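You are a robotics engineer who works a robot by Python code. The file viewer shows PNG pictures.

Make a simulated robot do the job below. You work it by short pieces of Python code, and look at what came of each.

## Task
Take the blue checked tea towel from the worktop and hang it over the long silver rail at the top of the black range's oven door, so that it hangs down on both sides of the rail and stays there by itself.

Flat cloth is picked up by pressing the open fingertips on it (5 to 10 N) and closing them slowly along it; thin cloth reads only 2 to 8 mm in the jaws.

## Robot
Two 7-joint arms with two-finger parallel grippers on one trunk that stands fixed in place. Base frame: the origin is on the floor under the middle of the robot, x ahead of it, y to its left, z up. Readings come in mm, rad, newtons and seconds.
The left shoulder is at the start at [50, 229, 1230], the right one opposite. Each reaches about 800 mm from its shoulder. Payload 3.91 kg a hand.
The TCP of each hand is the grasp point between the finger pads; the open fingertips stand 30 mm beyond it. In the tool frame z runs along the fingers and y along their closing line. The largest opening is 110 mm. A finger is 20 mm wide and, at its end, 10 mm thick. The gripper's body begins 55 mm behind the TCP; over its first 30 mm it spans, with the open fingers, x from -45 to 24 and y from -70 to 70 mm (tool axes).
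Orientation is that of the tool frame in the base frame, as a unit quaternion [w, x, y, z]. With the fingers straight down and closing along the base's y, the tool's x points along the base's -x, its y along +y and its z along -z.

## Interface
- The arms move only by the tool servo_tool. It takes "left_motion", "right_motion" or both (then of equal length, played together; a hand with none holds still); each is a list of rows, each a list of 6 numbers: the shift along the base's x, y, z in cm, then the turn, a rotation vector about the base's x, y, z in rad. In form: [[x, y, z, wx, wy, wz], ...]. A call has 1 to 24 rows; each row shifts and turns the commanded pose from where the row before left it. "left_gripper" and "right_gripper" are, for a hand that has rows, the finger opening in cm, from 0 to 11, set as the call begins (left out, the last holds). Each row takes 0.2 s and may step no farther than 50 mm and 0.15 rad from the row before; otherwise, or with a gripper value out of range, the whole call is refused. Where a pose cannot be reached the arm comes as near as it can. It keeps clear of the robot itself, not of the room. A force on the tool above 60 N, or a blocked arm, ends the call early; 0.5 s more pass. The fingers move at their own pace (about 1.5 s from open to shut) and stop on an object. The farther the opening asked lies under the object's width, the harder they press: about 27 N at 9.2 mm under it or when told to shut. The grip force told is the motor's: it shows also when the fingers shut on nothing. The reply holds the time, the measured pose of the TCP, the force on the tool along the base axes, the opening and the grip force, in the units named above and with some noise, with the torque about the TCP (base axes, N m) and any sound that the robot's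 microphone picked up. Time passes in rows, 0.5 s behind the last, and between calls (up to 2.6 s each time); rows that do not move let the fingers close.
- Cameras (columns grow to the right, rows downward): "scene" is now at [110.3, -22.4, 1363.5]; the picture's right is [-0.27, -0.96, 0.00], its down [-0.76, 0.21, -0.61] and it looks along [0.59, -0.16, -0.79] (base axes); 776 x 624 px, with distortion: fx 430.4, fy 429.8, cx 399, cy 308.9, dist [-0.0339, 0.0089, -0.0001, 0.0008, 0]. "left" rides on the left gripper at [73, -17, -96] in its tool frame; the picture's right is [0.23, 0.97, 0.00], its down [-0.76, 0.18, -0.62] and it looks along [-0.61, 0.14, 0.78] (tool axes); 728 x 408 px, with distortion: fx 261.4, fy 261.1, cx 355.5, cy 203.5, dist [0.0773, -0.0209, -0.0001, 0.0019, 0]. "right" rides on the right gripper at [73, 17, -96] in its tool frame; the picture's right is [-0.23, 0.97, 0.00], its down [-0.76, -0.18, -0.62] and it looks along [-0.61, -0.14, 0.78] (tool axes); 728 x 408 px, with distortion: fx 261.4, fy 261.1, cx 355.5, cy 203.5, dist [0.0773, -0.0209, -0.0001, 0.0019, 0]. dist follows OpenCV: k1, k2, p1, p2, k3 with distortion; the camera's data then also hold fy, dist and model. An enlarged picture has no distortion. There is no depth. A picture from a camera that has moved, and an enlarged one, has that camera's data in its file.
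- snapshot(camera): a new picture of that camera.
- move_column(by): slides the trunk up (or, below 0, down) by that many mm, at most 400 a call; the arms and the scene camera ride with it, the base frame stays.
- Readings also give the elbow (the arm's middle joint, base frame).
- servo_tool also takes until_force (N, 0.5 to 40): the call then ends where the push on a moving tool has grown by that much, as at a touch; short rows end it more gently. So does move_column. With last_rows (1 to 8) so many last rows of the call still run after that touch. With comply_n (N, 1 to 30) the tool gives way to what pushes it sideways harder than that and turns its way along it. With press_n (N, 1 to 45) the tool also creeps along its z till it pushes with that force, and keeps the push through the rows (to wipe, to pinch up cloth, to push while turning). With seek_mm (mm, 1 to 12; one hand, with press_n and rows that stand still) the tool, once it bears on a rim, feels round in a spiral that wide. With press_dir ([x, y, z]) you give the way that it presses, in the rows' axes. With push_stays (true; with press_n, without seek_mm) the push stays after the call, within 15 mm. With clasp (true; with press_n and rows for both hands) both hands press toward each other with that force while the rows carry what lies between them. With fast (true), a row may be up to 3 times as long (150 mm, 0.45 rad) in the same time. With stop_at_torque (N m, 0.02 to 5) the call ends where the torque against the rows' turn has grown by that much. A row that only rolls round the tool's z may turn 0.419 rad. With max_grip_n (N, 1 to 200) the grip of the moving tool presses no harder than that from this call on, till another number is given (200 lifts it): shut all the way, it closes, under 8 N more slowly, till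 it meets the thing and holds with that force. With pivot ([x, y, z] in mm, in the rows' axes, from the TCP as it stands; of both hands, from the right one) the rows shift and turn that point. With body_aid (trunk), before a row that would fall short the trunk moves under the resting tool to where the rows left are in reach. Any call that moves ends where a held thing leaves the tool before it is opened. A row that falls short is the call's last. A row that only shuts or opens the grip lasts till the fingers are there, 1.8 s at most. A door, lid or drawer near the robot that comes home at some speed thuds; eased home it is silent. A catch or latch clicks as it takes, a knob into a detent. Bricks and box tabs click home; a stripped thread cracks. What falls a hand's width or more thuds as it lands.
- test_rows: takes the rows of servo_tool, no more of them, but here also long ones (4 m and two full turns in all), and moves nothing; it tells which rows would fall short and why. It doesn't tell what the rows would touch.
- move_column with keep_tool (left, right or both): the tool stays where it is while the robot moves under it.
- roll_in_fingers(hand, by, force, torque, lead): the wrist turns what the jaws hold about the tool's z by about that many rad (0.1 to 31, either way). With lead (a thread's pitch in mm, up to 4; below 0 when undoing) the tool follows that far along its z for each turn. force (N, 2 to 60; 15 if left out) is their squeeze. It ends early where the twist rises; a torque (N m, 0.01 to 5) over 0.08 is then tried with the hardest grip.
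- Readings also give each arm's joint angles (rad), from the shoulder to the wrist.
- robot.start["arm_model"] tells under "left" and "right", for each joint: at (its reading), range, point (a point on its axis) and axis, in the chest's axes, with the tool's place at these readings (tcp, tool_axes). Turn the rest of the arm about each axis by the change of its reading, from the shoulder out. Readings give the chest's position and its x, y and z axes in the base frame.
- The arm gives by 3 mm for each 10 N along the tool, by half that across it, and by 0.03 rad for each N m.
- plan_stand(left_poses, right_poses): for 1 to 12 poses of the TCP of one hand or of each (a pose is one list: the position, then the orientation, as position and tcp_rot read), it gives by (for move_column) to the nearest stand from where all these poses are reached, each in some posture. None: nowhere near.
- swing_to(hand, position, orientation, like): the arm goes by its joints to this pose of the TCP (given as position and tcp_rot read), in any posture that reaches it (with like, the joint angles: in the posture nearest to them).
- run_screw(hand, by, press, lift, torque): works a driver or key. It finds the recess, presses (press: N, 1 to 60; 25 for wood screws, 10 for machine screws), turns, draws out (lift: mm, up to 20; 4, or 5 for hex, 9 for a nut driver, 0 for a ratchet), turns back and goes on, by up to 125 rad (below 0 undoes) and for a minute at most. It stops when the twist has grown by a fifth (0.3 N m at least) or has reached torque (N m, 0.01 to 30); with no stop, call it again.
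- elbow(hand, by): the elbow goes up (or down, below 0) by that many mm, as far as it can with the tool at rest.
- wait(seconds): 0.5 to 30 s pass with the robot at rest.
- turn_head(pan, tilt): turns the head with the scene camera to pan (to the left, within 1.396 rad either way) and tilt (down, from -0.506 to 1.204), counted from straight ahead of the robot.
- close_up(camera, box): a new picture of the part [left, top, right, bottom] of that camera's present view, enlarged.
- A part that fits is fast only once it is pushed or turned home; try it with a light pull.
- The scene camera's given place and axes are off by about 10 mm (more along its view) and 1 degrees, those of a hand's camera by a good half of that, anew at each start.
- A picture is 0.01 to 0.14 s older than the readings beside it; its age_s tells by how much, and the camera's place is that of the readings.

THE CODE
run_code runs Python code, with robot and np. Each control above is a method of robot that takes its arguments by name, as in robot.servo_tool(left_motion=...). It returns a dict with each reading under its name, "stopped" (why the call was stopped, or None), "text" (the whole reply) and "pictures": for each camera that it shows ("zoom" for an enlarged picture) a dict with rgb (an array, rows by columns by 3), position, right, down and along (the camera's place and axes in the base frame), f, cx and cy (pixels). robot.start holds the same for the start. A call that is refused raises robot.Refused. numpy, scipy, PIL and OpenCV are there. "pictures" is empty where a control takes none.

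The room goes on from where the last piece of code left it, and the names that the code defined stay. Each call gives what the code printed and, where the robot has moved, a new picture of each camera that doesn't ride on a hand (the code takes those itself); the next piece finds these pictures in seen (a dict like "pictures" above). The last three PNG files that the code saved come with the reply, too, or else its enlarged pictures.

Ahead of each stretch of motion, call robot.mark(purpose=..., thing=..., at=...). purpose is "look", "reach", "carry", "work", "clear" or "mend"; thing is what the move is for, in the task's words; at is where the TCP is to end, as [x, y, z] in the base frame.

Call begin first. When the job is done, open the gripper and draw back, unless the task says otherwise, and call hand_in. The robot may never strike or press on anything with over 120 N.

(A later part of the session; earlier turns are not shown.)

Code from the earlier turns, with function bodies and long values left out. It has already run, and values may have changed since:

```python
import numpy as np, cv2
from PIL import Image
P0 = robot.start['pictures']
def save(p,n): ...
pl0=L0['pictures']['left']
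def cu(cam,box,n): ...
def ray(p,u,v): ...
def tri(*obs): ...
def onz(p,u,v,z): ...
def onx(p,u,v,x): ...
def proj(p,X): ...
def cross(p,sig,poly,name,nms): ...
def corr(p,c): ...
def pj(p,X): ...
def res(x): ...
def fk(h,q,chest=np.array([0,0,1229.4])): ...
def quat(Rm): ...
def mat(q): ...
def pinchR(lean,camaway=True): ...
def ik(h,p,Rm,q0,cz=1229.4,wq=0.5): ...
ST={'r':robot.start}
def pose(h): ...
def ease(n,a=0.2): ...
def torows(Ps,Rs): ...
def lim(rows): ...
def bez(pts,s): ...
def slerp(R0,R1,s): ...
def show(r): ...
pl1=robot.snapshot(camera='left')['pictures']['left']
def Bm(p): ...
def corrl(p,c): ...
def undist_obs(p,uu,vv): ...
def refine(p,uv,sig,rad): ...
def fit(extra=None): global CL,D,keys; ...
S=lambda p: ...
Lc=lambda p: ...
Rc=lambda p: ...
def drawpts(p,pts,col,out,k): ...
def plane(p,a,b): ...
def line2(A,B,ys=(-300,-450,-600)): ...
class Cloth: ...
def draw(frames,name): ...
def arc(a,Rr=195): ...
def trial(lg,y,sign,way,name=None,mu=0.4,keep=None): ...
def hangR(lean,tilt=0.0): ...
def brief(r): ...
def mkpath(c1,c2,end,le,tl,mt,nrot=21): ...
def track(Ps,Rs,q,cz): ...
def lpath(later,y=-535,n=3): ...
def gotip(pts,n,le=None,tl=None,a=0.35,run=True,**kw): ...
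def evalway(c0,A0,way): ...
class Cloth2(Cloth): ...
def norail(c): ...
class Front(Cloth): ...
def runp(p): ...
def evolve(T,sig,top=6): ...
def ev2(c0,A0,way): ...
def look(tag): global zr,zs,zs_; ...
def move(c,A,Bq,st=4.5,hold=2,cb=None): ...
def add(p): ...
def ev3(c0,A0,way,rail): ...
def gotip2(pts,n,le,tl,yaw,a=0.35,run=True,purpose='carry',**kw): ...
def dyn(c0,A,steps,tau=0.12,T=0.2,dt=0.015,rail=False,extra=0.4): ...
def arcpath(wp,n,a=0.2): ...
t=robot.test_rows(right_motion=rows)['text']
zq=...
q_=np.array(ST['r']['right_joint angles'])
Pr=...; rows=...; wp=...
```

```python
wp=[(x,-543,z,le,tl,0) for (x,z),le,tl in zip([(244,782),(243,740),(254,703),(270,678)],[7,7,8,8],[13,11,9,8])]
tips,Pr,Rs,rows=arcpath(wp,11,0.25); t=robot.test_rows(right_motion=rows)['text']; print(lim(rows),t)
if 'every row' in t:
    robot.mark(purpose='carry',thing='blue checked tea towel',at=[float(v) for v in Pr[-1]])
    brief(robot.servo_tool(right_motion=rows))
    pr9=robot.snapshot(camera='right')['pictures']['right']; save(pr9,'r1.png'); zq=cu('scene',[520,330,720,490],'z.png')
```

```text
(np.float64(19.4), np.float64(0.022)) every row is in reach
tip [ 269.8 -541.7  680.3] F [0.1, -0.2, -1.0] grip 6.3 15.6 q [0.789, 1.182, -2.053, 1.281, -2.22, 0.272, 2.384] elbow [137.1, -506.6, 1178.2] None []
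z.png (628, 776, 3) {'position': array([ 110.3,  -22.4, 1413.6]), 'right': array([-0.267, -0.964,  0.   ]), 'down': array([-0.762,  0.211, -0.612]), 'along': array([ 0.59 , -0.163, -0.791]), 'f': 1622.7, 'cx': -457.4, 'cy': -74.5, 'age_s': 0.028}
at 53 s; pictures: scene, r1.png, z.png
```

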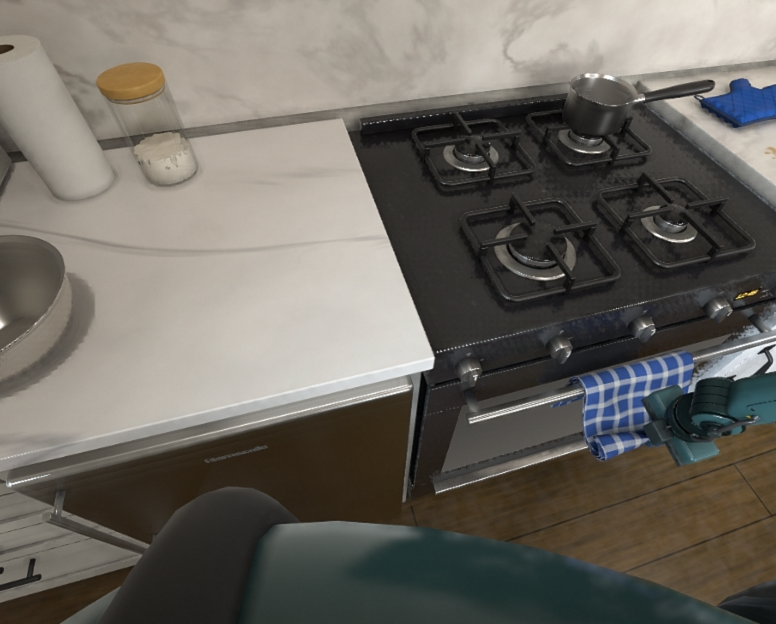

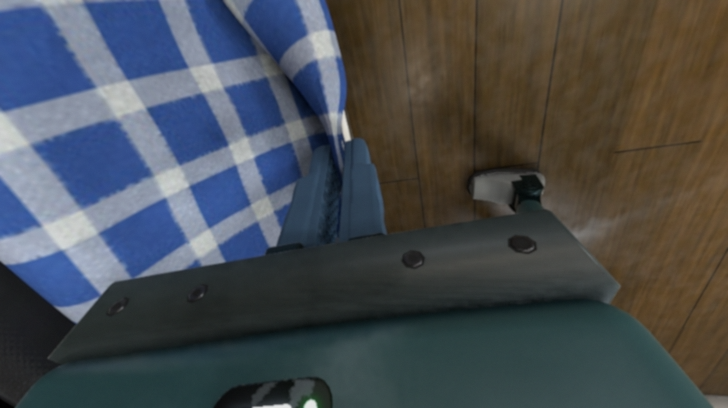

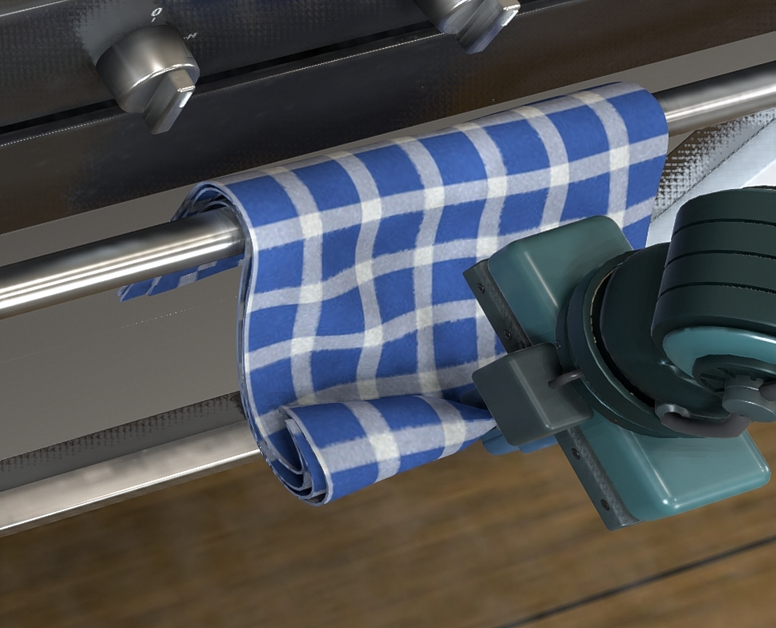

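```python
for uv in [(120,301),(119,289)]: print(uv,[onx(S(zq),*uv,x) for x in (380,392,402,412)])
print('edge on rail',onz(S(zq),215,185,757))
zq=cu('scene',[540,365,630,470],'z.png')
```

```text
(120, 301) [array([ 380. , -416.8,  649.2]), array([ 392. , -435.2,  613.4]), array([ 402. , -450.4,  583.6]), array([ 412. , -465.7,  553.8])]
(119, 289) [array([ 380. , -410.4,  666.8]), array([ 392. , -428.4,  631.9]), array([ 402. , -443.5,  602.7]), array([ 412. , -458.5,  573.6])]
edge on rail [ 383.6 -430.9  757. ]
z.png (628, 776, 3) {'position': array([ 110.3,  -22.4, 1413.6]), 'right': array([-0.267, -0.964,  0.   ]), 'down': array([-0.762,  0.211, -0.612]), 'along': array([ 0.59 , -0.163, -0.791]), 'f': 2528.1, 'cx': -713.9, 'cy': -331.3, 'age_s': 0.028}
at 53 s; pictures: z.png
```

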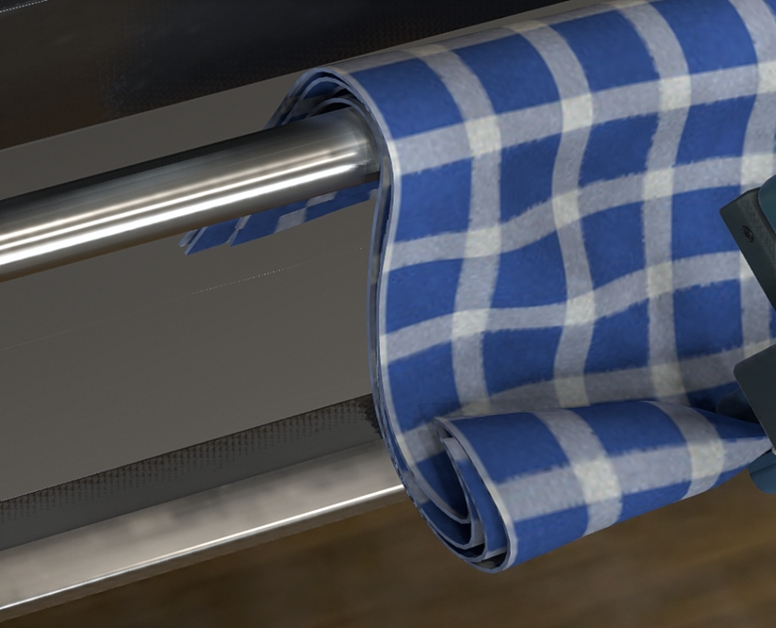

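```python
def ony(p,u_,v_,y):
    o,d=ray(p,u_,v_); return (o+d*(y-o[1])/d[1]).round(1)
edge=[(272,122),(300,80),(330,66),(365,85),(392,135),(397,200),(386,290),(384,360),(400,440),(440,505),(480,550)]
for y in (-420,-428,-436):
    E=np.array([ony(S(zq),*uv,y) for uv in edge]); print(y,E[:,[0,2]].round().tolist(),'len from top',np.linalg.norm(np.diff(E[2:],axis=0),axis=1).sum().round(),'hem',ony(S(zq),187,254,y),ony(S(zq),180,243,y))
print('rail front/back at edge',ony(S(zq),345,118,-428),ony(S(zq),378,170,-428))
```

```text
-420 [[384.0, 732.0], [384.0, 757.0], [379.0, 775.0], [367.0, 785.0], [352.0, 784.0], [339.0, 769.0], [324.0, 740.0], [312.0, 720.0], [293.0, 706.0], [273.0, 707.0], [258.0, 714.0]] len from top 168.0 hem [ 381.6 -420.   643.8] [ 386. -420.  643.]
-428 [[389.0, 718.0], [389.0, 744.0], [384.0, 762.0], [372.0, 772.0], [356.0, 771.0], [343.0, 756.0], [329.0, 726.0], [316.0, 706.0], [296.0, 691.0], [276.0, 693.0], [260.0, 700.0]] len from top 171.0 hem [ 386.9 -428.   628.1] [ 391.3 -428.   627.4]
-436 [[394.0, 704.0], [394.0, 731.0], [389.0, 749.0], [376.0, 760.0], [361.0, 758.0], [347.0, 743.0], [333.0, 713.0], [319.0, 692.0], [300.0, 677.0], [279.0, 679.0], [263.0, 686.0]] len from top 175.0 hem [ 392.1 -436.   612.5] [ 396.6 -436.   611.8]
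rail front/back at edge [ 370.5 -428.   754.6] [ 352.9 -428.   755.6]
at 53 s; pictures: none, as the robot has not moved
```

```python
Hc=[(295,128),(240,150),(172,182),(68,230),(268,68),(205,77),(120,97),(262,210),(205,243)]
Sc=[(660,372),(657,278),(660,183),(672,90),(575,392),(577,305),(570,202),(575,108),(468,322),(483,240),(483,132),(748,268),(760,170),(765,70)]
for h in Hc:
    b=sorted([(tri((S(zq),*s_),(Rc(pr9),*h))[1][0],s_,tri((S(zq),*s_),(Rc(pr9),*h))[0].tolist()) for s_ in Sc])[:2]; print(h,b)
Image.fromarray(cv2.resize(pr9['rgb'][:330,:420],None,fx=2.5,fy=2.5,interpolation=cv2.INTER_CUBIC)).save('a.png')
```

```text
(295, 128) [(2.6, (660, 372), [309.8, -553.3, 635.7]), (5.7, (468, 322), [351.6, -540.0, 568.3])]
(240, 150) [(1.4, (748, 268), [316.8, -560.1, 693.0]), (4.1, (570, 202), [360.4, -548.7, 644.8])]
(172, 182) [(0.2, (760, 170), [333.9, -559.7, 723.2]), (0.4, (575, 108), [380.8, -545.4, 684.3])]
(68, 230) [(0.2, (765, 70), [352.6, -558.3, 752.7]), (9.4, (672, 90), [365.2, -548.1, 739.0])]
(268, 68) [(0.4, (577, 305), [356.5, -592.4, 555.6]), (5.1, (468, 322), [382.7, -591.1, 494.1])]
(205, 77) [(0.1, (660, 183), [367.2, -596.3, 629.0]), (0.8, (483, 132), [426.3, -598.4, 553.0])]
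(120, 97) [(4.6, (765, 70), [368.2, -597.8, 697.4]), (4.7, (672, 90), [385.2, -592.9, 673.1])]
(262, 210) [(0.1, (657, 278), [318.7, -526.3, 698.3]), (2.6, (483, 240), [352.6, -504.5, 660.4])]
(205, 243) [(0.4, (660, 183), [337.3, -526.3, 724.7]), (1.0, (483, 132), [376.2, -503.6, 694.7])]
at 53 s; pictures: a.png
```

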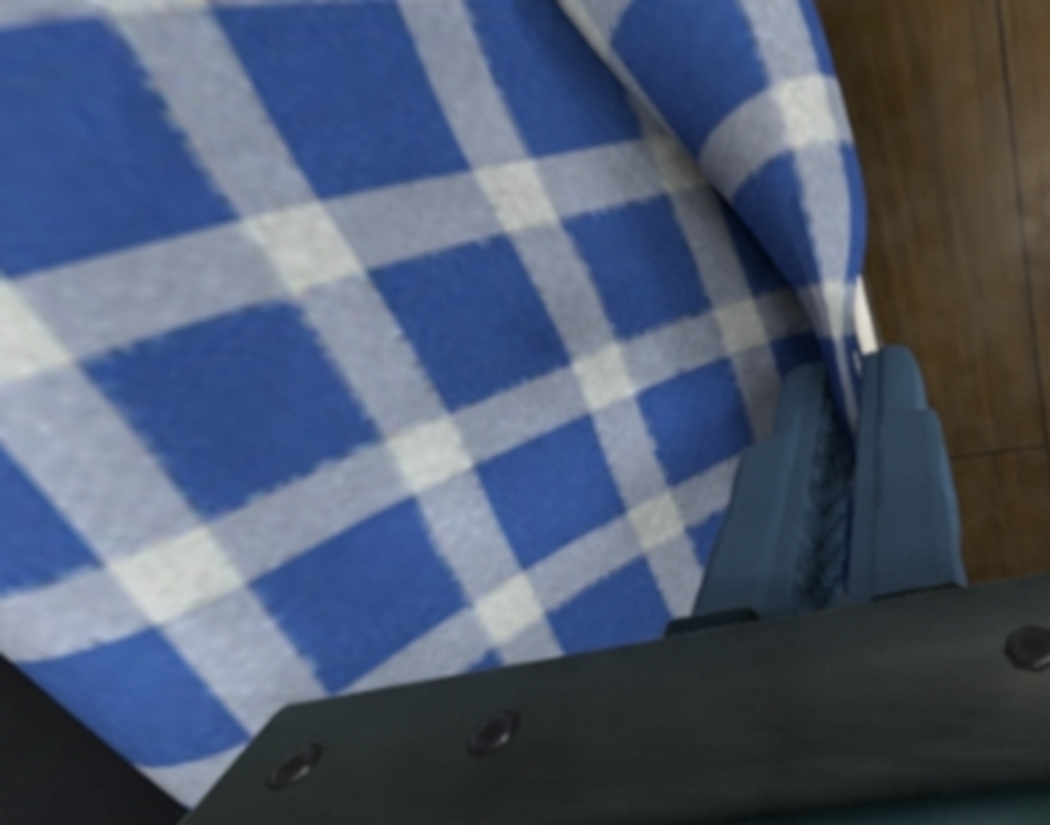

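```python
pr,Rr=pose('right'); s=ease(9,0.35)
Pr=bez([pr,pr+[-40,0,30],pr+[-50,-10,150]],s); rows=[[0,0,0,0,0,0]]*3+torows(Pr,[Rr]*10)
t=robot.test_rows(right_motion=rows)['text']; print(lim(rows),t)
if 'every row' in t:
    robot.mark(purpose='clear',thing='blue checked tea towel',at=[float(v) for v in Pr[-1]])
    brief(robot.servo_tool(right_motion=rows,right_gripper=6.0))
    pr10=robot.snapshot(camera='right')['pictures']['right']; save(pr10,'r1.png'); zf=cu('scene',[520,330,720,490],'z.png')
```

```text
(np.float64(31.7), np.float64(0.0)) every row is in reach
tip [ 219.8 -551.3  830.5] F [0.0, -0.6, 0.2] grip 60.0 0.2 q [0.96, 1.745, -1.922, 1.859, -2.121, 0.552, 2.051] elbow [16.5, -538.2, 1289.0] None []
z.png (628, 776, 3) {'position': array([ 110.3,  -22.4, 1409.1]), 'right': array([-0.267, -0.964,  0.   ]), 'down': array([-0.762,  0.211, -0.612]), 'along': array([ 0.59 , -0.163, -0.791]), 'f': 1622.7, 'cx': -457.4, 'cy': -74.5, 'age_s': 0.037}
at 56 s; pictures: scene, r1.png, z.png
```

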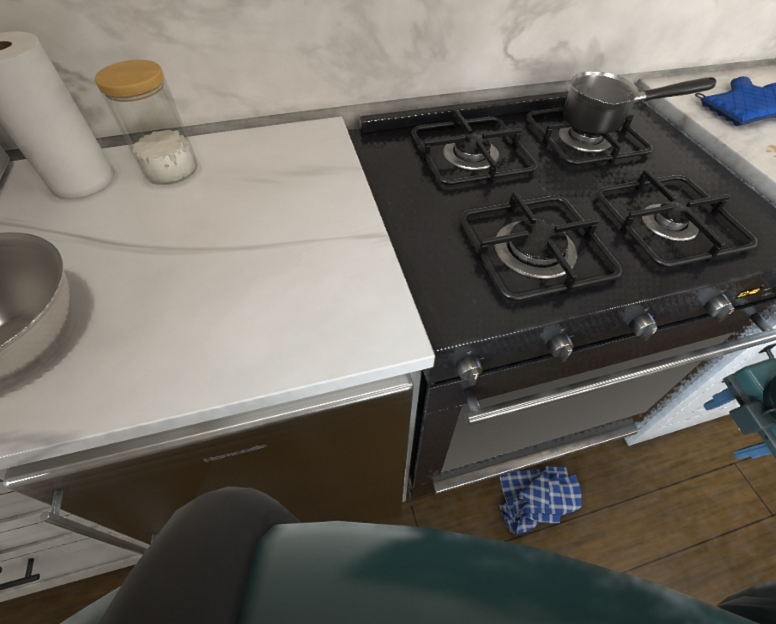

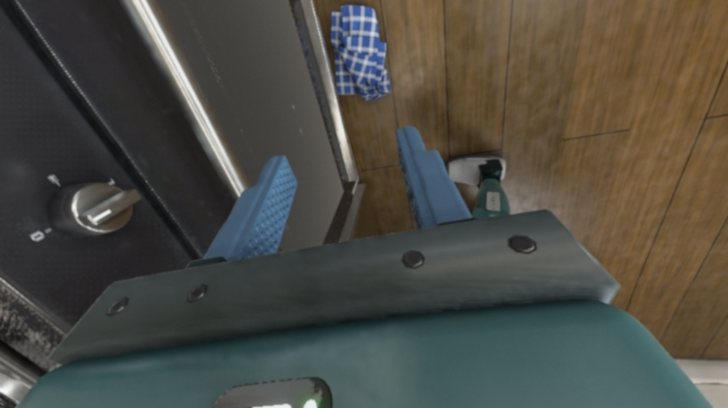

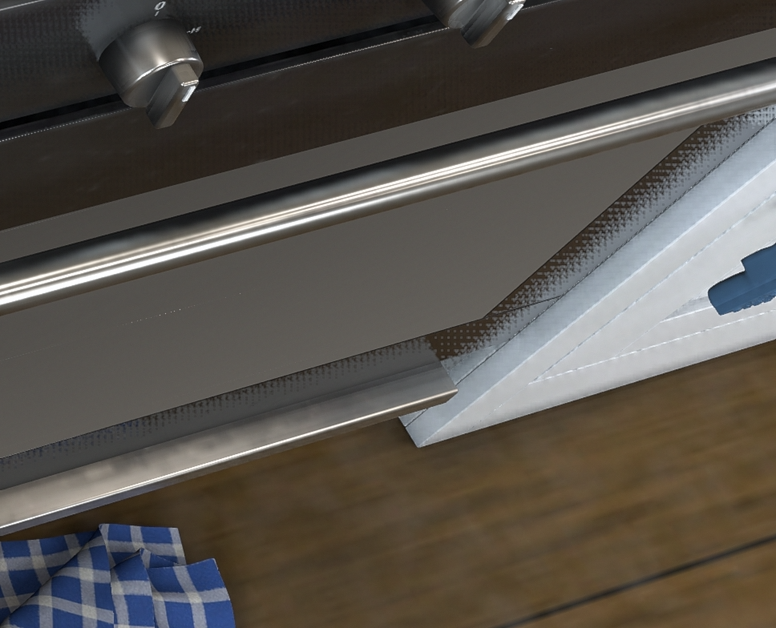

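```python
print(ST['r']['text'])
f1=cu('scene',[480,445,600,550],'z.png'); f2=cu('right',[305,0,415,115],'z3.png')
```

```text
t: 56.0
left_position: [290.9, 399.0, 1175.9]
left_tcp_rot: [0.001, 0.0, 1.0, 0.0]
left_wrist_force: [0.3, -0.4, -0.3]
left_torque: [-0.02, -0.03, 0.01]
left_gripper_width: 109.9
left_finger_force: 0.1
left_joint angles: [1.857, 1.662, -1.496, 2.213, -1.37, 1.871, -2.559]
left_elbow: [42.4, 542.0, 1273.3]
right_position: [215.8, -547.1, 859.9]
right_tcp_rot: [-0.002, -0.702, 0.705, -0.097]
right_wrist_force: [0.0, -0.6, 0.2]
right_torque: [0.03, 0.02, 0.02]
right_gripper_width: 60.0
right_finger_force: 0.2
right_joint angles: [0.96, 1.745, -1.922, 1.859, -2.121, 0.552, 2.051]
right_elbow: [16.5, -538.2, 1289.0]
right joints allow a turn about the tool's z of: [1.047, -5.236]
trunk travel left (down, up): [-498.0, 5.0]
chest position: [-0.1, 0.5, 1276.0]
chest axes: [[1.0, 0.0, 0.0], [0.0, 1.0, 0.0], [0.0, 0.0, 1.0]]
head pan, tilt: [-0.271, 0.913]
z.png (628, 776, 3) {'position': array([ 110.3,  -22.4, 1409.1]), 'right': array([-0.267, -0.964,  0.   ]), 'down': array([-0.762,  0.211, -0.612]), 'along': array([ 0.59 , -0.163, -0.791]), 'f': 2495.9, 'cx': -439.0, 'cy': -793.8, 'age_s': 0.037}
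z3.png (409, 728, 3) {'position': array([ 186. , -605.8,  960. ]), 'right': array([-0.962,  0.22 , -0.163]), 'down': array([0.103, 0.843, 0.528]), 'along': array([ 0.253,  0.491, -0.833]), 'f': 980.6, 'cx': 347.8, 'cy': 736.7, 'age_s': 0.035}
at 56 s; pictures: z.png, z3.png
```

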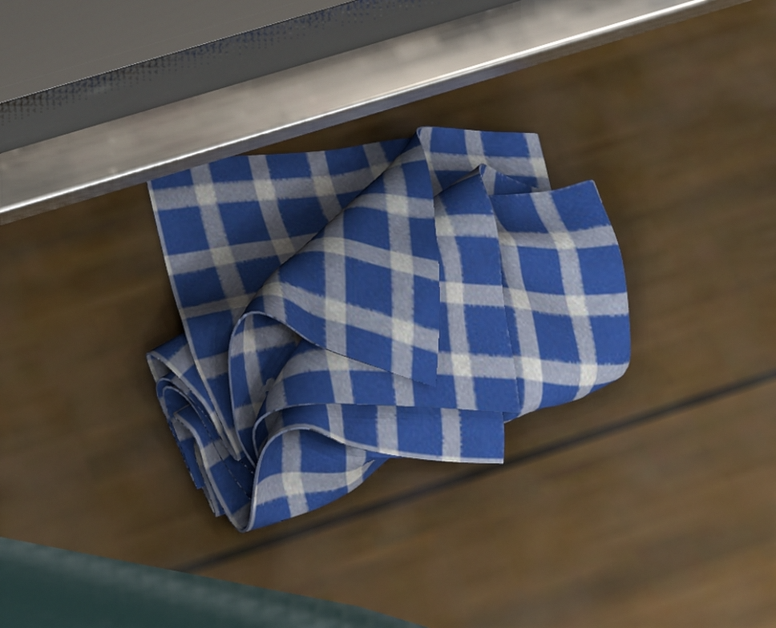

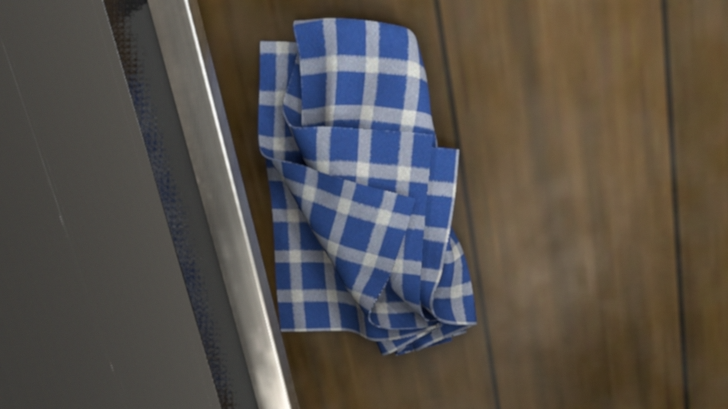

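```python
PT={'hemL':((148,181),(280,331)),'hemR':((537,134),(260,42)),'ridgeTop':((419,129),(260,150)),'rightBack':((594,181),(294,22)),'flap':((503,463),(459,150)),'flap2':((436,384),(415,200)),'nearL':((246,530),(476,323)),'foldL':((148,355),(382,353)),'arch':((250,313),(368,315)),'rightFront':((628,370),(415,40))}
for k,(a,b) in PT.items(): print(k,tri((S(f1),*a),(Rc(f2),*b)))
print('lower handle',line2(plane(S(f1),(0,215),(700,3)),plane(Rc(f2),(182,0),(291,405)),ys=(-400,-500)))
print('foot',onz(Rc(pr10),450,170,20),onz(Rc(pr10),500,170,20),onz(Rc(pr10),490,210,100))
for tipp in ([300,-430,5],[330,-430,5],[320,-500,5],[330,-560,5],[340,-620,5]):
    tipp=np.array(tipp,float); sh=np.array([50,-229,779.]); d=tipp-sh; L=np.linalg.norm(d); z=d/L
    for f_ in (1,0.5):
        zz=z*f_+(1-f_)*np.array([0,0,-1.]); zz/=np.linalg.norm(zz); y=np.array([-1.,0,0]); y-=zz*(y@zz); y/=np.linalg.norm(y); R_=np.stack([np.cross(y,zz),y,zz],1)
        print(tipp,round(L),f_,robot.plan_stand(right_poses=[list(tipp-30*zz)+quat(R_)])['text'])
```

```text
hemL (array([ 436.2, -477.4,   -7.1]), [5.7, 5.7])
hemR (array([ 397.4, -698.3,   -9. ]), [1.2, 1.2])
ridgeTop (array([ 411.9, -623.7,   18.7]), [1.3, 1.3])
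rightBack (array([ 360.4, -701.2,   21.4]), [0.8, 0.8])
flap (array([ 248.8, -585.8,   18.1]), [0.6, 0.6])
flap2 (array([ 288. , -559.5,   46.4]), [0.5, 0.5])
nearL (array([ 257.4, -449.6,    6.8]), [1.0, 1.0])
foldL (array([ 348.9, -439.3,   -5.7]), [1.2, 1.2])
arch (array([ 344.5, -481.9,   50. ]), [1.1, 1.1])
rightFront (array([ 269.4, -666.4,   26.9]), [0.1, 0.1])
lower handle [array([ 387.7, -400. ,  211. ]), array([ 385. , -500. ,  225.7])]
foot [  84.6 -138.4   20. ] [ -79.6 -111.2   20. ] [-32.3   2.4 100. ]
[ 300. -430.    5.] 838 1 by: None
[ 300. -430.    5.] 838 0.5 by: None
[ 330. -430.    5.] 847 1 by: None
[ 330. -430.    5.] 847 0.5 by: None
[ 320. -500.    5.] 863 1 by: None
[ 320. -500.    5.] 863 0.5 by: None
[ 330. -560.    5.] 887 1 by: None
[ 330. -560.    5.] 887 0.5 by: None
[ 340. -620.    5.] 914 1 by: None
[ 340. -620.    5.] 914 0.5 by: None
at 56 s; pictures: scene
```

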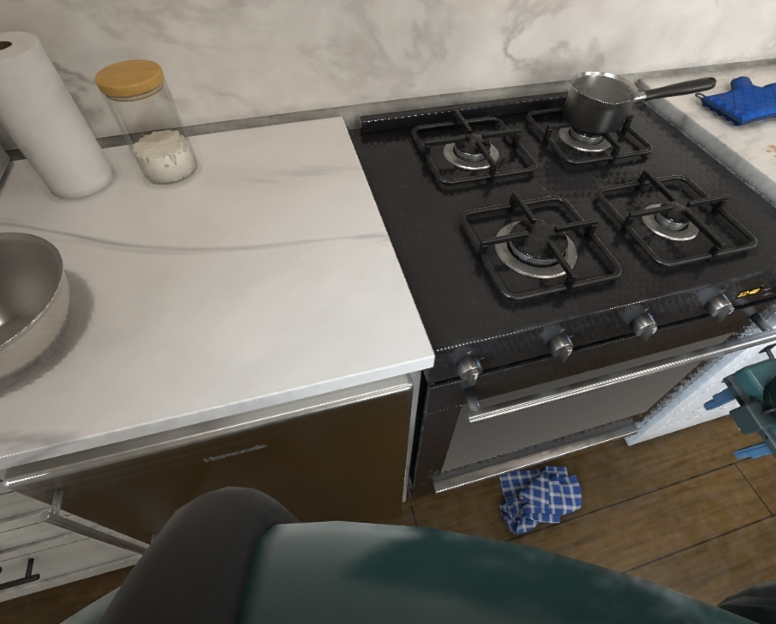

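```python
print('bar top',tri((S(P0['scene']),23,510),(Lc(pl1),315,150)),'bar bottom',tri((S(P0['scene']),143,550),(Lc(pl1),333,69)))
print('bar top',tri((Lc(pl0),545,108),(Lc(pl1),315,150)),'bar bottom',tri((Lc(pl0),484,67),(Lc(pl1),333,69)))
for a,b in (((655,152),(483,194)),((599,124),(453,149)),((563,104),(434,120))): print('drawer handle end',tri((Lc(pl0),*a),(Lc(pl1),*b)))
for tipp in ([265,-462,25],[270,-468,25],[270,-468,35],[255,-455,20],[255,-455,35],[255,-455,50],[255,-455,70]):
    tipp=np.array(tipp,float); sh=np.array([50,-229,778.]); d=tipp-sh; L=np.linalg.norm(d); zz=d/L
    y=np.array([-1.,0,0]); y-=zz*(y@zz); y/=np.linalg.norm(y); R_=np.stack([np.cross(y,zz),y,zz],1)
    q,e=ik('right',tipp-30*zz,R_,np.array([0.4,0.4,-1.5,0.5,-1.5,0.2,2.0]),778)
    print(tipp,round(L),robot.plan_stand(right_poses=[list(tipp-30*zz)+quat(R_)])['text'],q.round(2),round(e,1))
```

```text
bar top (array([366.2, 365.8, 812.3]), [11.8, 11.8]) bar bottom (array([355.3, 367.1, 486.9]), [5.4, 5.4])
bar top (array([374.7, 363.3, 801.4]), [9.9, 9.9]) bar bottom (array([356.6, 368.2, 472.1]), [3.7, 3.7])
drawer handle end (array([400.7, 625.4, 803.7]), [1.3, 1.3])
drawer handle end (array([403. , 628.2, 649. ]), [1.0, 1.0])
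drawer handle end (array([398.8, 621.7, 510.9]), [0.2, 0.2])
[ 265. -462.   25.] 817 by: None [ 0.27  0.31 -1.16  0.03 -2.86  0.02  2.38] 13.7
[ 270. -468.   25.] 820 by: None [ 0.28  0.31 -1.17  0.03 -2.86  0.02  2.37] 10.6
[ 270. -468.   35.] 811 by: None [ 0.24  0.6  -1.35  0.6  -2.86  0.29  2.59] 12.6
[ 255. -455.   20.] 817 by: None [ 0.21  0.53 -1.29  0.5  -2.86  0.24  2.54] 10.8
[ 255. -455.   35.] 803 by: None [ 0.23  0.64 -1.38  0.7  -2.86  0.34  2.63] 14.4
[ 255. -455.   50.] 789 by: None [ 0.2   0.71 -1.32  0.84 -2.86  0.41  2.6 ] 16.9
[ 255. -455.   70.] 771 by: None [ 0.23  0.8  -1.38  1.   -2.86  0.49  2.66] 19.5
at 56 s; pictures: scene
```

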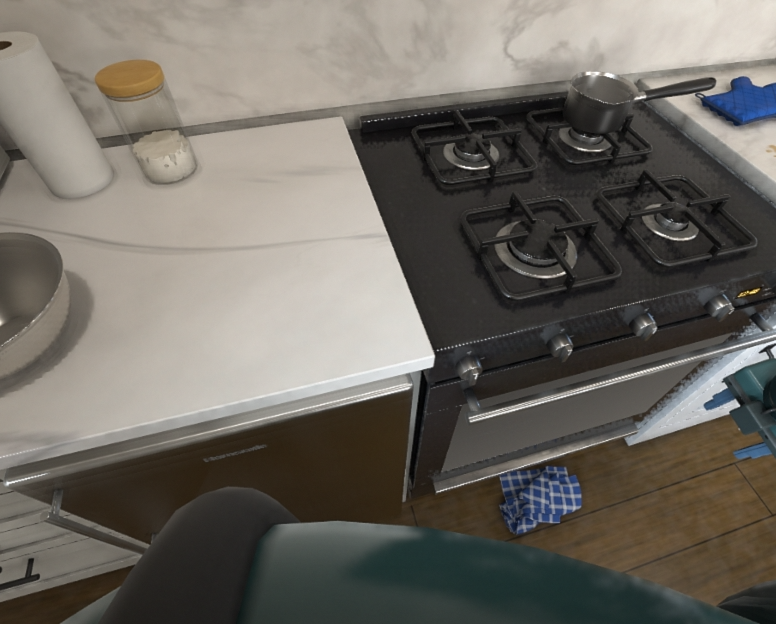

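```python
plf,Rl=pose('left'); s=ease(4,0.4)
for tgt in ([225,430,1150],[230,450,1130],[235,430,1120]):
    rowsL=torows(bez([plf,tgt],s),[Rl]*5); t=robot.test_rows(left_motion=rowsL)['text']; print(tgt,lim(rowsL),t[:100])
    if 'every row' in t: break
if 'every row' in t:
    robot.mark(purpose='mend',thing='blue checked tea towel',at=[265,-462,50])
    r=robot.servo_tool(left_motion=rowsL); ST['r']=r; print(r['left_position'],r['left_elbow'])
    r=robot.move_column(by=-400); ST['r']=r; print(r['stopped'],r['trunk travel left (down, up)'])
    r=robot.move_column(by=r['trunk travel left (down, up)'][0]); show(r)
    pr11=robot.snapshot(camera='right')['pictures']['right']; save(pr11,'r1.png')
```

```text
[225, 430, 1150] (np.float64(29.0), np.float64(0.0)) every row is in reach
[224.9, 430.0, 1151.8] [-45.0, 522.5, 1257.2]
None [-98.0, 405.0]
t: 64.6
left_position: [223.5, 430.2, 654.0]
left_tcp_rot: [0.001, 0.0, 1.0, -0.001]
left_wrist_force: [0.0, 0.2, -0.1]
left_torque: [-0.02, 0.01, 0.0]
left_gripper_width: 109.9
left_finger_force: 0.1
left_joint angles: [1.822, 1.967, -1.503, 2.346, -1.426, 1.85, -2.744]
left_elbow: [-45.8, 524.7, 758.9]
right_position: [216.8, -546.8, 360.8]
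right_tcp_rot: [-0.002, -0.702, 0.705, -0.097]
right_wrist_force: [-0.3, -0.1, -0.3]
right_torque: [-0.02, 0.01, 0.03]
right_gripper_width: 60.0
right_finger_force: 0.0
right_joint angles: [1.04, 1.737, -2.0, 1.847, -2.128, 0.555, 2.047]
right_elbow: [15.4, -538.0, 792.5]
trunk travel left (down, up): [0.0, 503.0]
chest position: [-0.0, 0.4, 782.9]
chest axes: [[1.0, 0.0, 0.0], [0.0, 1.0, 0.0], [0.0, 0.0, 1.0]]
head pan, tilt: [-0.271, 0.913]
at 65 s; pictures: scene, r1.png
```

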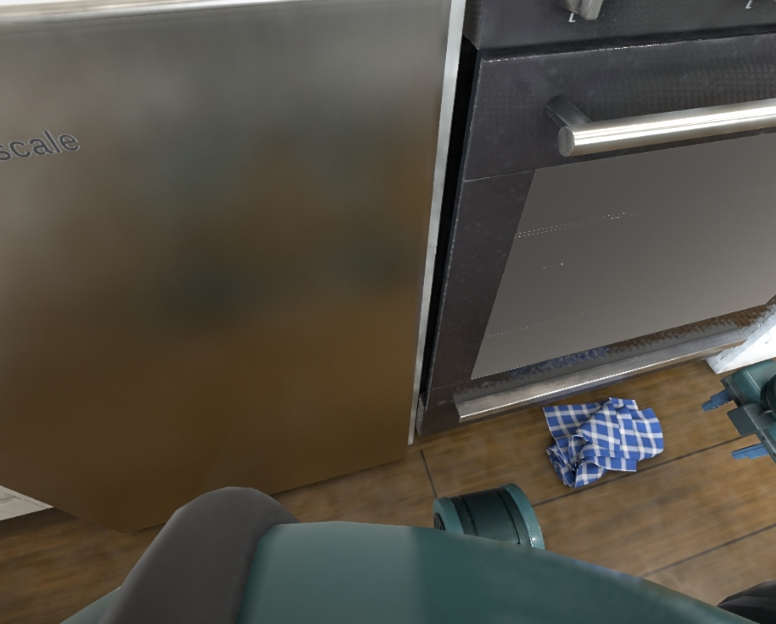

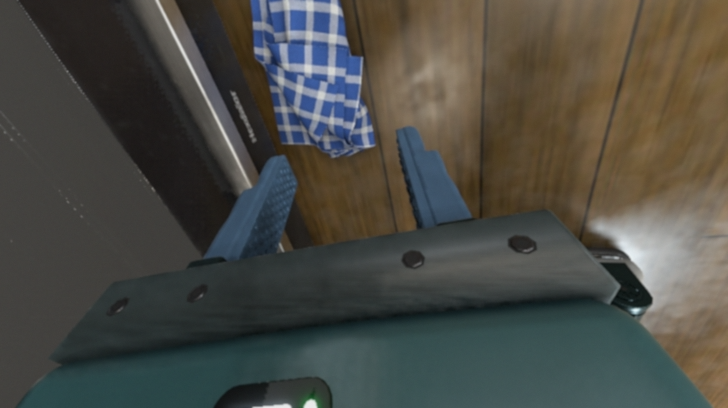

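```python
g1=cu('scene',[532,385,677,500],'z.png'); g2=cu('right',[235,0,395,170],'z3.png'); g3=cu('scene',[540,425,620,495],'z2.png')
```

```text
z.png (628, 776, 3) {'position': array([110.3, -22.4, 915.8]), 'right': array([-0.267, -0.964,  0.   ]), 'down': array([-0.762,  0.211, -0.612]), 'along': array([ 0.59 , -0.163, -0.791]), 'f': 2238.9, 'cx': -694.2, 'cy': -391.3, 'age_s': 0.021}
z3.png (409, 728, 3) {'position': array([ 185.5, -605. ,  462.4]), 'right': array([-0.962,  0.218, -0.163]), 'down': array([0.101, 0.842, 0.529]), 'along': array([ 0.252,  0.493, -0.833]), 'f': 654.4, 'cx': 463.4, 'cy': 491.4, 'age_s': 0.018}
z2.png (628, 776, 3) {'position': array([110.3, -22.4, 915.8]), 'right': array([-0.267, -0.964,  0.   ]), 'down': array([-0.762,  0.211, -0.612]), 'along': array([ 0.59 , -0.163, -0.791]), 'f': 3758.9, 'cx': -1207.8, 'cy': -1021.0, 'age_s': 0.021}
at 65 s; pictures: z.png, z3.png, z2.png
```

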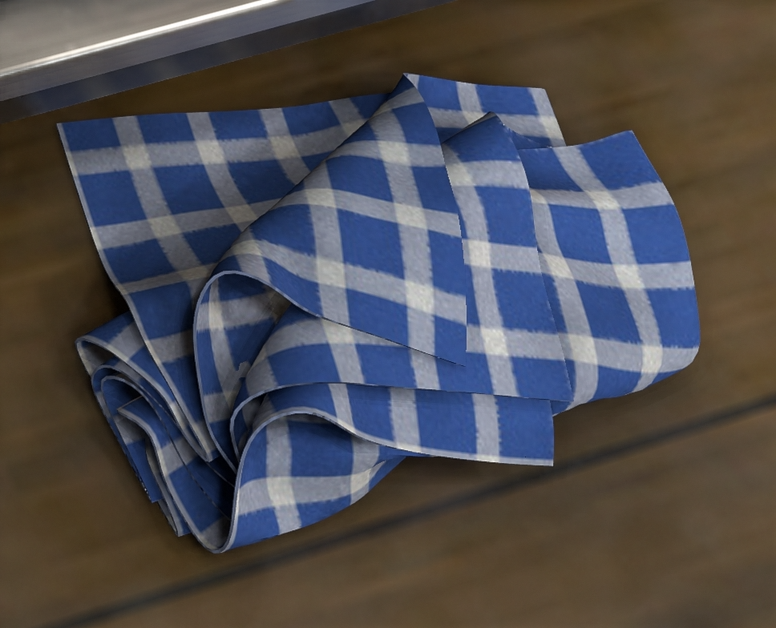

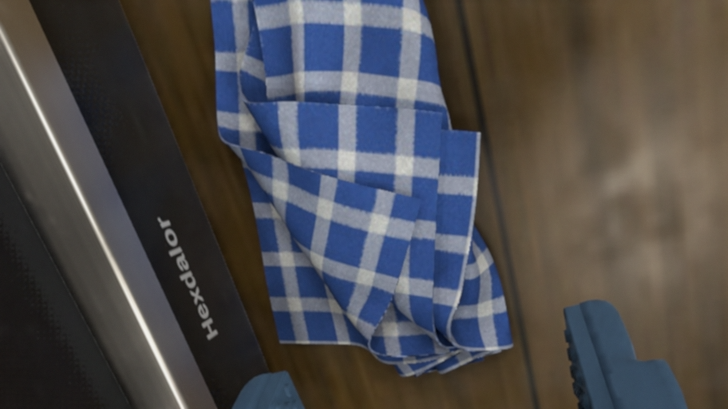

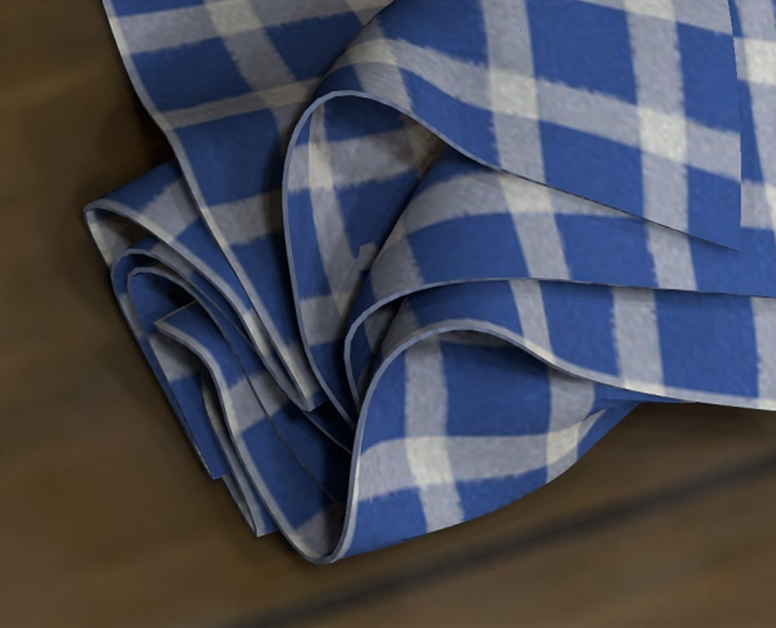

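```python
g4=cu('right',[310,105,390,165],'z3.png')
PT2={'hemL':((57,124),(280,343)),'flap':((553,465),(481,132)),'flap2':((467,366),(421,198)),'flapmid':((571,401),(443,112)),'nearL':((220,552),(512,346)),'foldL':((77,340),(400,375)),'arch1':((228,271),(372,336)),'arch3':((290,410),(448,325))}
for k,(a,b) in PT2.items(): print(k,tri((S(g1),*a),(Rc(g2),*b)))
pr,Rr=pose('right'); sh=np.array([50,-229,783.])
def floorR(tipp,fx=1.0,fy=1.0,yaw=0):
    d=np.array(tipp)-sh; zz=d*[fx,fy,1]; zz=zz/np.linalg.norm(zz); y=np.array([-np.cos(yaw),-np.sin(yaw),0]); y-=zz*(y@zz); y/=np.linalg.norm(y); return np.stack([np.cross(y,zz),y,zz],1)
for tipp in ([265,-462,45],[265,-462,30],[265,-462,20],[265,-462,10],[275,-455,10]):
    for fx in (1,0.4):
        R_=floorR(tipp,fx); P_=np.array(tipp)-30*R_[:,2]; s=np.linspace(0,1,13)
        rows=torows(bez([pr,P_+[-10,0,120],P_],s),slerp(Rr,R_,np.minimum(s*1.3,1))); print(tipp,fx,round(np.linalg.norm(tipp-sh)),robot.test_rows(right_motion=rows)['text'][:170])
```

```text
z3.png (409, 728, 3) {'position': array([ 185.5, -605. ,  462.4]), 'right': array([-0.962,  0.218, -0.163]), 'down': array([0.101, 0.842, 0.529]), 'along': array([ 0.252,  0.493, -0.833]), 'f': 1804.5, 'cx': 401.9, 'cy': 673.8, 'age_s': 0.018}
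hemL (array([ 437.3, -475.8,   -0.5]), [0.1, 0.1])
flap (array([ 247.3, -584.1,   24.5]), [0.8, 0.8])
flap2 (array([ 286.1, -559. ,   48.6]), [0.4, 0.4])
flapmid (array([ 265.3, -599.3,   34.7]), [0.8, 0.8])
nearL (array([ 255.6, -447. ,   12.9]), [0.1, 0.1])
foldL (array([ 346.8, -436.2,    5.2]), [0.1, 0.1])
arch1 (array([ 341.7, -484.3,   55. ]), [2.0, 2.0])
arch3 (array([ 288.4, -481.4,   51.6]), [0.9, 0.9])
[265, -462, 45] 1 803 right hand would fall short: row 7, 8, 9, 10, 12 (row 7: joint 5 at its end (1 is at the shoulder); short by 8.0 mm and 0.0 rad; another posture of the arm reaches the la
[265, -462, 45] 0.4 803 every row is in reach
[265, -462, 30] 1 817 right hand would fall short: row 8, 9, 10 (row 8: joint 5 at its end (1 is at the shoulder); short by 21.0 mm and 0.017 rad; another posture of the arm reaches the last p
[265, -462, 30] 0.4 817 every row is in reach
[265, -462, 20] 1 826 right hand would fall short: row 8, 9, 10 (row 8: joint 5 at its end (1 is at the shoulder); short by 21.0 mm and 0.017 rad; another posture of the arm reaches the last p
[265, -462, 20] 0.4 826 every row is in reach
[265, -462, 10] 1 835 right hand would fall short: row 8, 9, 10 (row 8: joint 5 at its end (1 is at the shoulder); short by 18.0 mm and 0.035 rad; no clear posture reaches the last pose from h
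[265, -462, 10] 0.4 835 right hand would fall short: row 12 (row 12: the arm is stretched; short by 7.0 mm and 0.0 rad; no clear posture reaches the last pose from here; with body_aid the robot 
[275, -455, 10] 1 836 right hand would fall short: row 8, 9, 10 (row 8: joint 5 at its end (1 is at the shoulder); short by 26.0 mm and 0.017 rad; no clear posture reaches the last pose from h
[275, -455, 10] 0.4 836 right hand would fall short: row 12 (row 12: the arm is stretched; short by 8.0 mm and 0.0 rad; no clear posture reaches the last pose from here; with body_aid the robot
at 65 s; pictures: scene, z3.png
```

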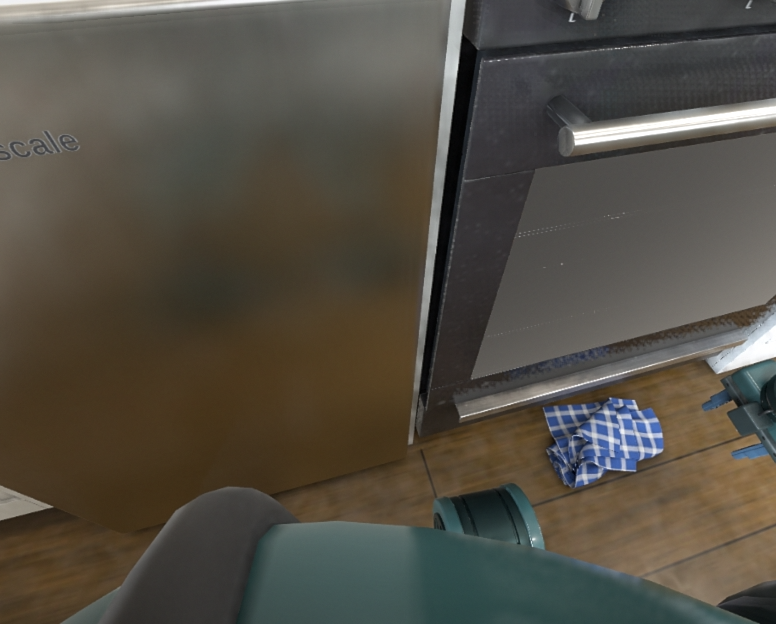

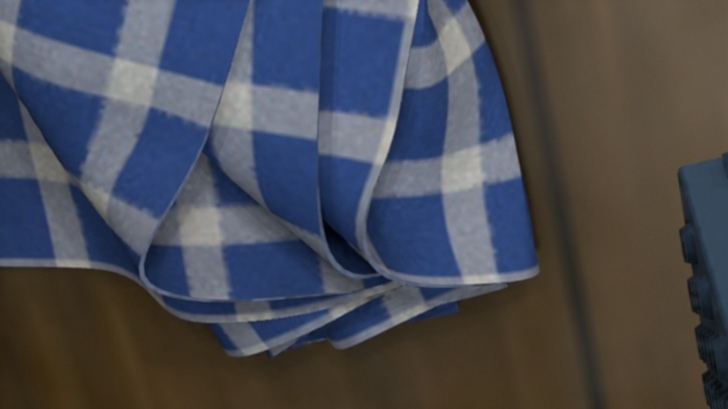

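```python
tipp=np.array([280,-478,28.]); Rf=floorR(tipp,0.4); print(Rf[:,2])
pre=tipp-75*Rf[:,2]; P_=pre-30*Rf[:,2]; pr,Rr=pose('right'); s=ease(10,0.3)
rows=torows(bez([pr,P_+[-20,-10,100],P_],s),slerp(Rr,Rf,s)); t=robot.test_rows(right_motion=rows+[list(np.r_[Rf[:,2]*2.5,0,0,0])]*3)['text']; print(lim(rows),t)
if 'every row' in t:
    robot.mark(purpose='mend',thing='blue checked tea towel',at=[float(v) for v in tipp-30*Rf[:,2]])
    brief(robot.servo_tool(right_motion=rows,right_gripper=7.0))
    pr12=robot.snapshot(camera='right')['pictures']['right']; save(pr12,'r1.png'); h1=cu('right',[230,0,470,230],'z3.png'); h2=cu('scene',[532,385,677,500],'z.png')
```

```text
[ 0.115 -0.311 -0.943]
(np.float64(41.2), np.float64(0.026)) every row is in reach
tip [ 273.2 -454.2   97.6] F [-0.4, 0.4, 0.3] grip 69.9 0.2 q [0.454, 0.846, -1.684, 1.124, -2.695, 0.625, 2.74] elbow [146.5, -446.6, 583.9] None []
z3.png (409, 728, 3) {'position': array([ 240.3, -484.4,  237. ]), 'right': array([-0.965,  0.188, -0.18 ]), 'down': array([0.109, 0.92 , 0.376]), 'along': array([ 0.237,  0.344, -0.909]), 'f': 479.1, 'cx': 374.1, 'cy': 360.0, 'age_s': 0.038}
z.png (628, 776, 3) {'position': array([110.3, -22.4, 914.2]), 'right': array([-0.267, -0.964,  0.   ]), 'down': array([-0.762,  0.211, -0.612]), 'along': array([ 0.59 , -0.163, -0.791]), 'f': 2238.9, 'cx': -694.2, 'cy': -391.3, 'age_s': 0.041}
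at 67 s; pictures: scene, r1.png, z3.png, z.png
```

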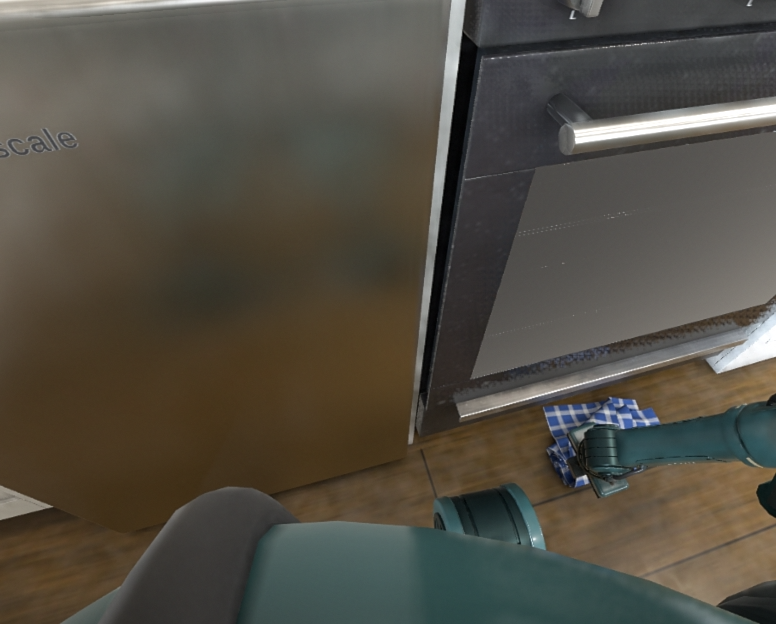

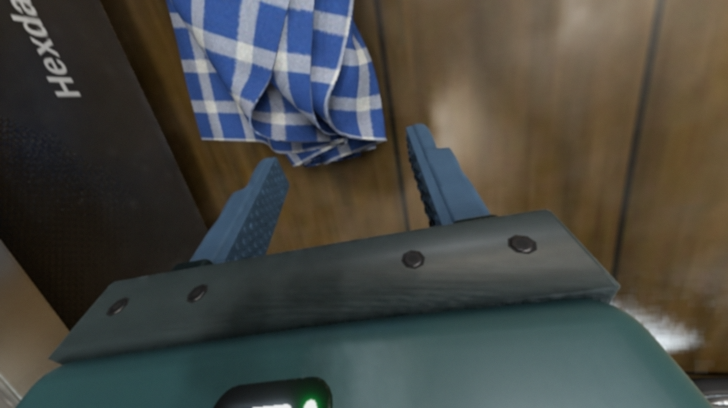

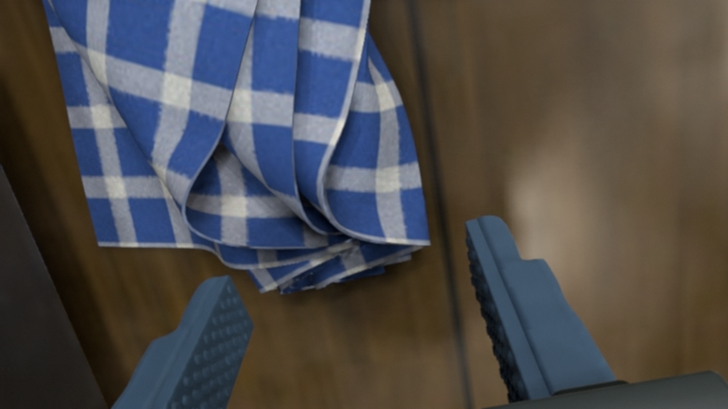

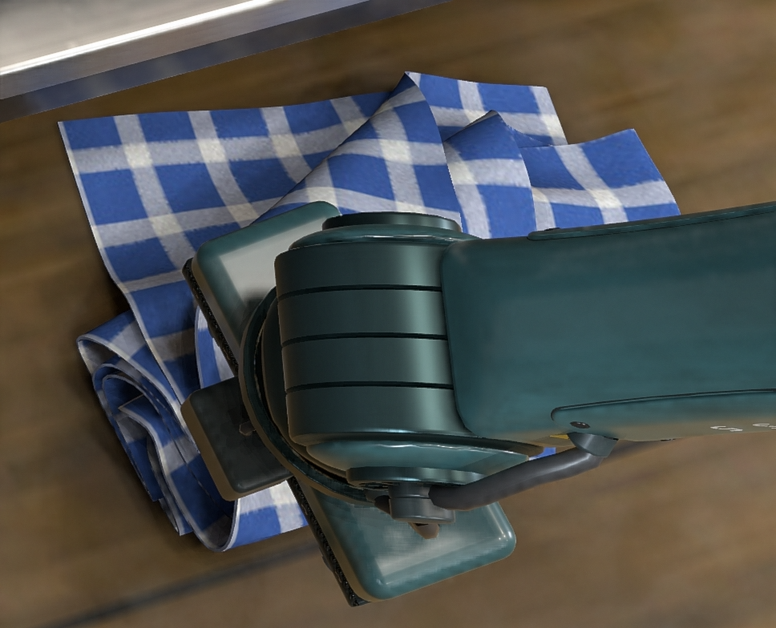

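```python
def dens(pl,n=12):
    pl=np.array(pl,float); return np.concatenate([np.linspace(a,b,n,endpoint=False) for a,b in zip(pl[:-1],pl[1:])]+[pl[-1:]])
def curve3(pa,A_,pb,B_):
    out=[]
    for a in A_:
        rs=[tri((pa,*a),(pb,*b)) for b in dens(B_)]; 
        k=int(np.argmin([r_[1][0] for r_ in rs])); out.append((rs[k][0].round().tolist(),rs[k][1][0]))
    return out
EA=[(430,243),(385,241),(350,236),(330,218),(320,190),(325,160),(342,120),(358,60)]; SA=[(330,562),(348,520),(355,450),(370,385),(400,345),(450,325),(500,333),(560,368),(650,395),(776,410)]
EB=[(320,232),(303,210),(293,175),(292,130),(297,60)]; SB=[(357,420),(347,370),(352,330),(385,298),(440,283),(520,278),(640,288),(776,296)]
EC=[(300,247),(270,248),(215,243),(192,230),(185,205),(197,175),(220,140),(240,70)]; SC=[(355,430),(310,360),(290,270),(285,190),(298,125),(335,93),(385,103),(450,145),(520,175),(736,248)]
for nm,a,b in (('a',EA,SA),('b',EB,SB),('c',EC,SC)): print(nm,curve3(Rc(h1),a,S(g3),b))
print('a cross',tri((Rc(h1),388,178),(S(g3),428,458)),tri((Rc(h1),388,97),(S(g3),565,440)),'c inner cross',tri((Rc(h1),233,205),(S(g3),320,170)))
```

```text
a [([256.0, -448.0, 13.0], 0.0), ([253.0, -467.0, 133.0], 0.1), ([283.0, -461.0, 48.0], 0.0), ([288.0, -469.0, 54.0], 0.0), ([288.0, -480.0, 57.0], 0.1), ([294.0, -491.0, 20.0], 0.0), ([302.0, -514.0, -60.0], 0.0), ([269.0, -521.0, 37.0], 0.1)]
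b [([295.0, -464.0, 46.0], 0.0), ([298.0, -474.0, 51.0], 0.0), ([290.0, -486.0, 76.0], 0.0), ([293.0, -501.0, 57.0], 0.2), ([312.0, -542.0, -33.0], 0.0)]
c [([308.0, -459.0, 38.0], 0.3), ([320.0, -462.0, 44.0], 0.3), ([277.0, -475.0, 161.0], 0.0), ([318.0, -476.0, 99.0], 0.0), ([334.0, -484.0, 72.0], 0.1), ([350.0, -496.0, 30.0], 0.1), ([314.0, -502.0, 71.0], 0.0), ([302.0, -521.0, 68.0], 0.0)]
a cross (array([ 269. , -478.8,   18.8]), [0.3, 0.3]) (array([ 262.6, -508.2,   25.7]), [0.7, 0.7]) c inner cross (array([ 333.4, -480.9,   36.1]), [0.9, 0.9])
at 67 s; pictures: none, as the robot has not moved
```

```python
pr,Rr=pose('right')
for zt_ in (27,29,31,33):
    tipp=np.array([287,-475,zt_],float); Rf=floorR(tipp,0.55); P_=tipp-30*Rf[:,2]; s=ease(7,0.35)
    rows=torows(bez([pr,P_-40*Rf[:,2],P_],s),slerp(Rr,Rf,s)); t=robot.test_rows(right_motion=rows)['text']; print(zt_,lim(rows),t[:150])
    if 'every row' in t: break
if 'every row' in t:
    robot.mark(purpose='mend',thing='blue checked tea towel',at=[float(v) for v in P_])
    brief(robot.servo_tool(right_motion=rows,right_gripper=4.6))
    h3=cu('right',[230,0,470,230],'z3.png')
```

```text
27 (np.float64(16.6), np.float64(0.01)) every row is in reach
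tip [ 285.2 -473.6   28.4] F [0.1, -0.4, 0.3] grip 46.2 0.0 q [0.375, 0.459, -1.707, 0.335, -2.337, 0.241, 2.368] elbow [152.4, -350.0, 511.0] None []
z3.png (409, 728, 3) {'position': array([ 250.6, -504.9,  165.3]), 'right': array([-0.962,  0.163, -0.219]), 'down': array([0.072, 0.925, 0.373]), 'along': array([ 0.263,  0.343, -0.902]), 'f': 479.1, 'cx': 374.1, 'cy': 360.0, 'age_s': 0.026}
at 69 s; pictures: scene, z3.png
```

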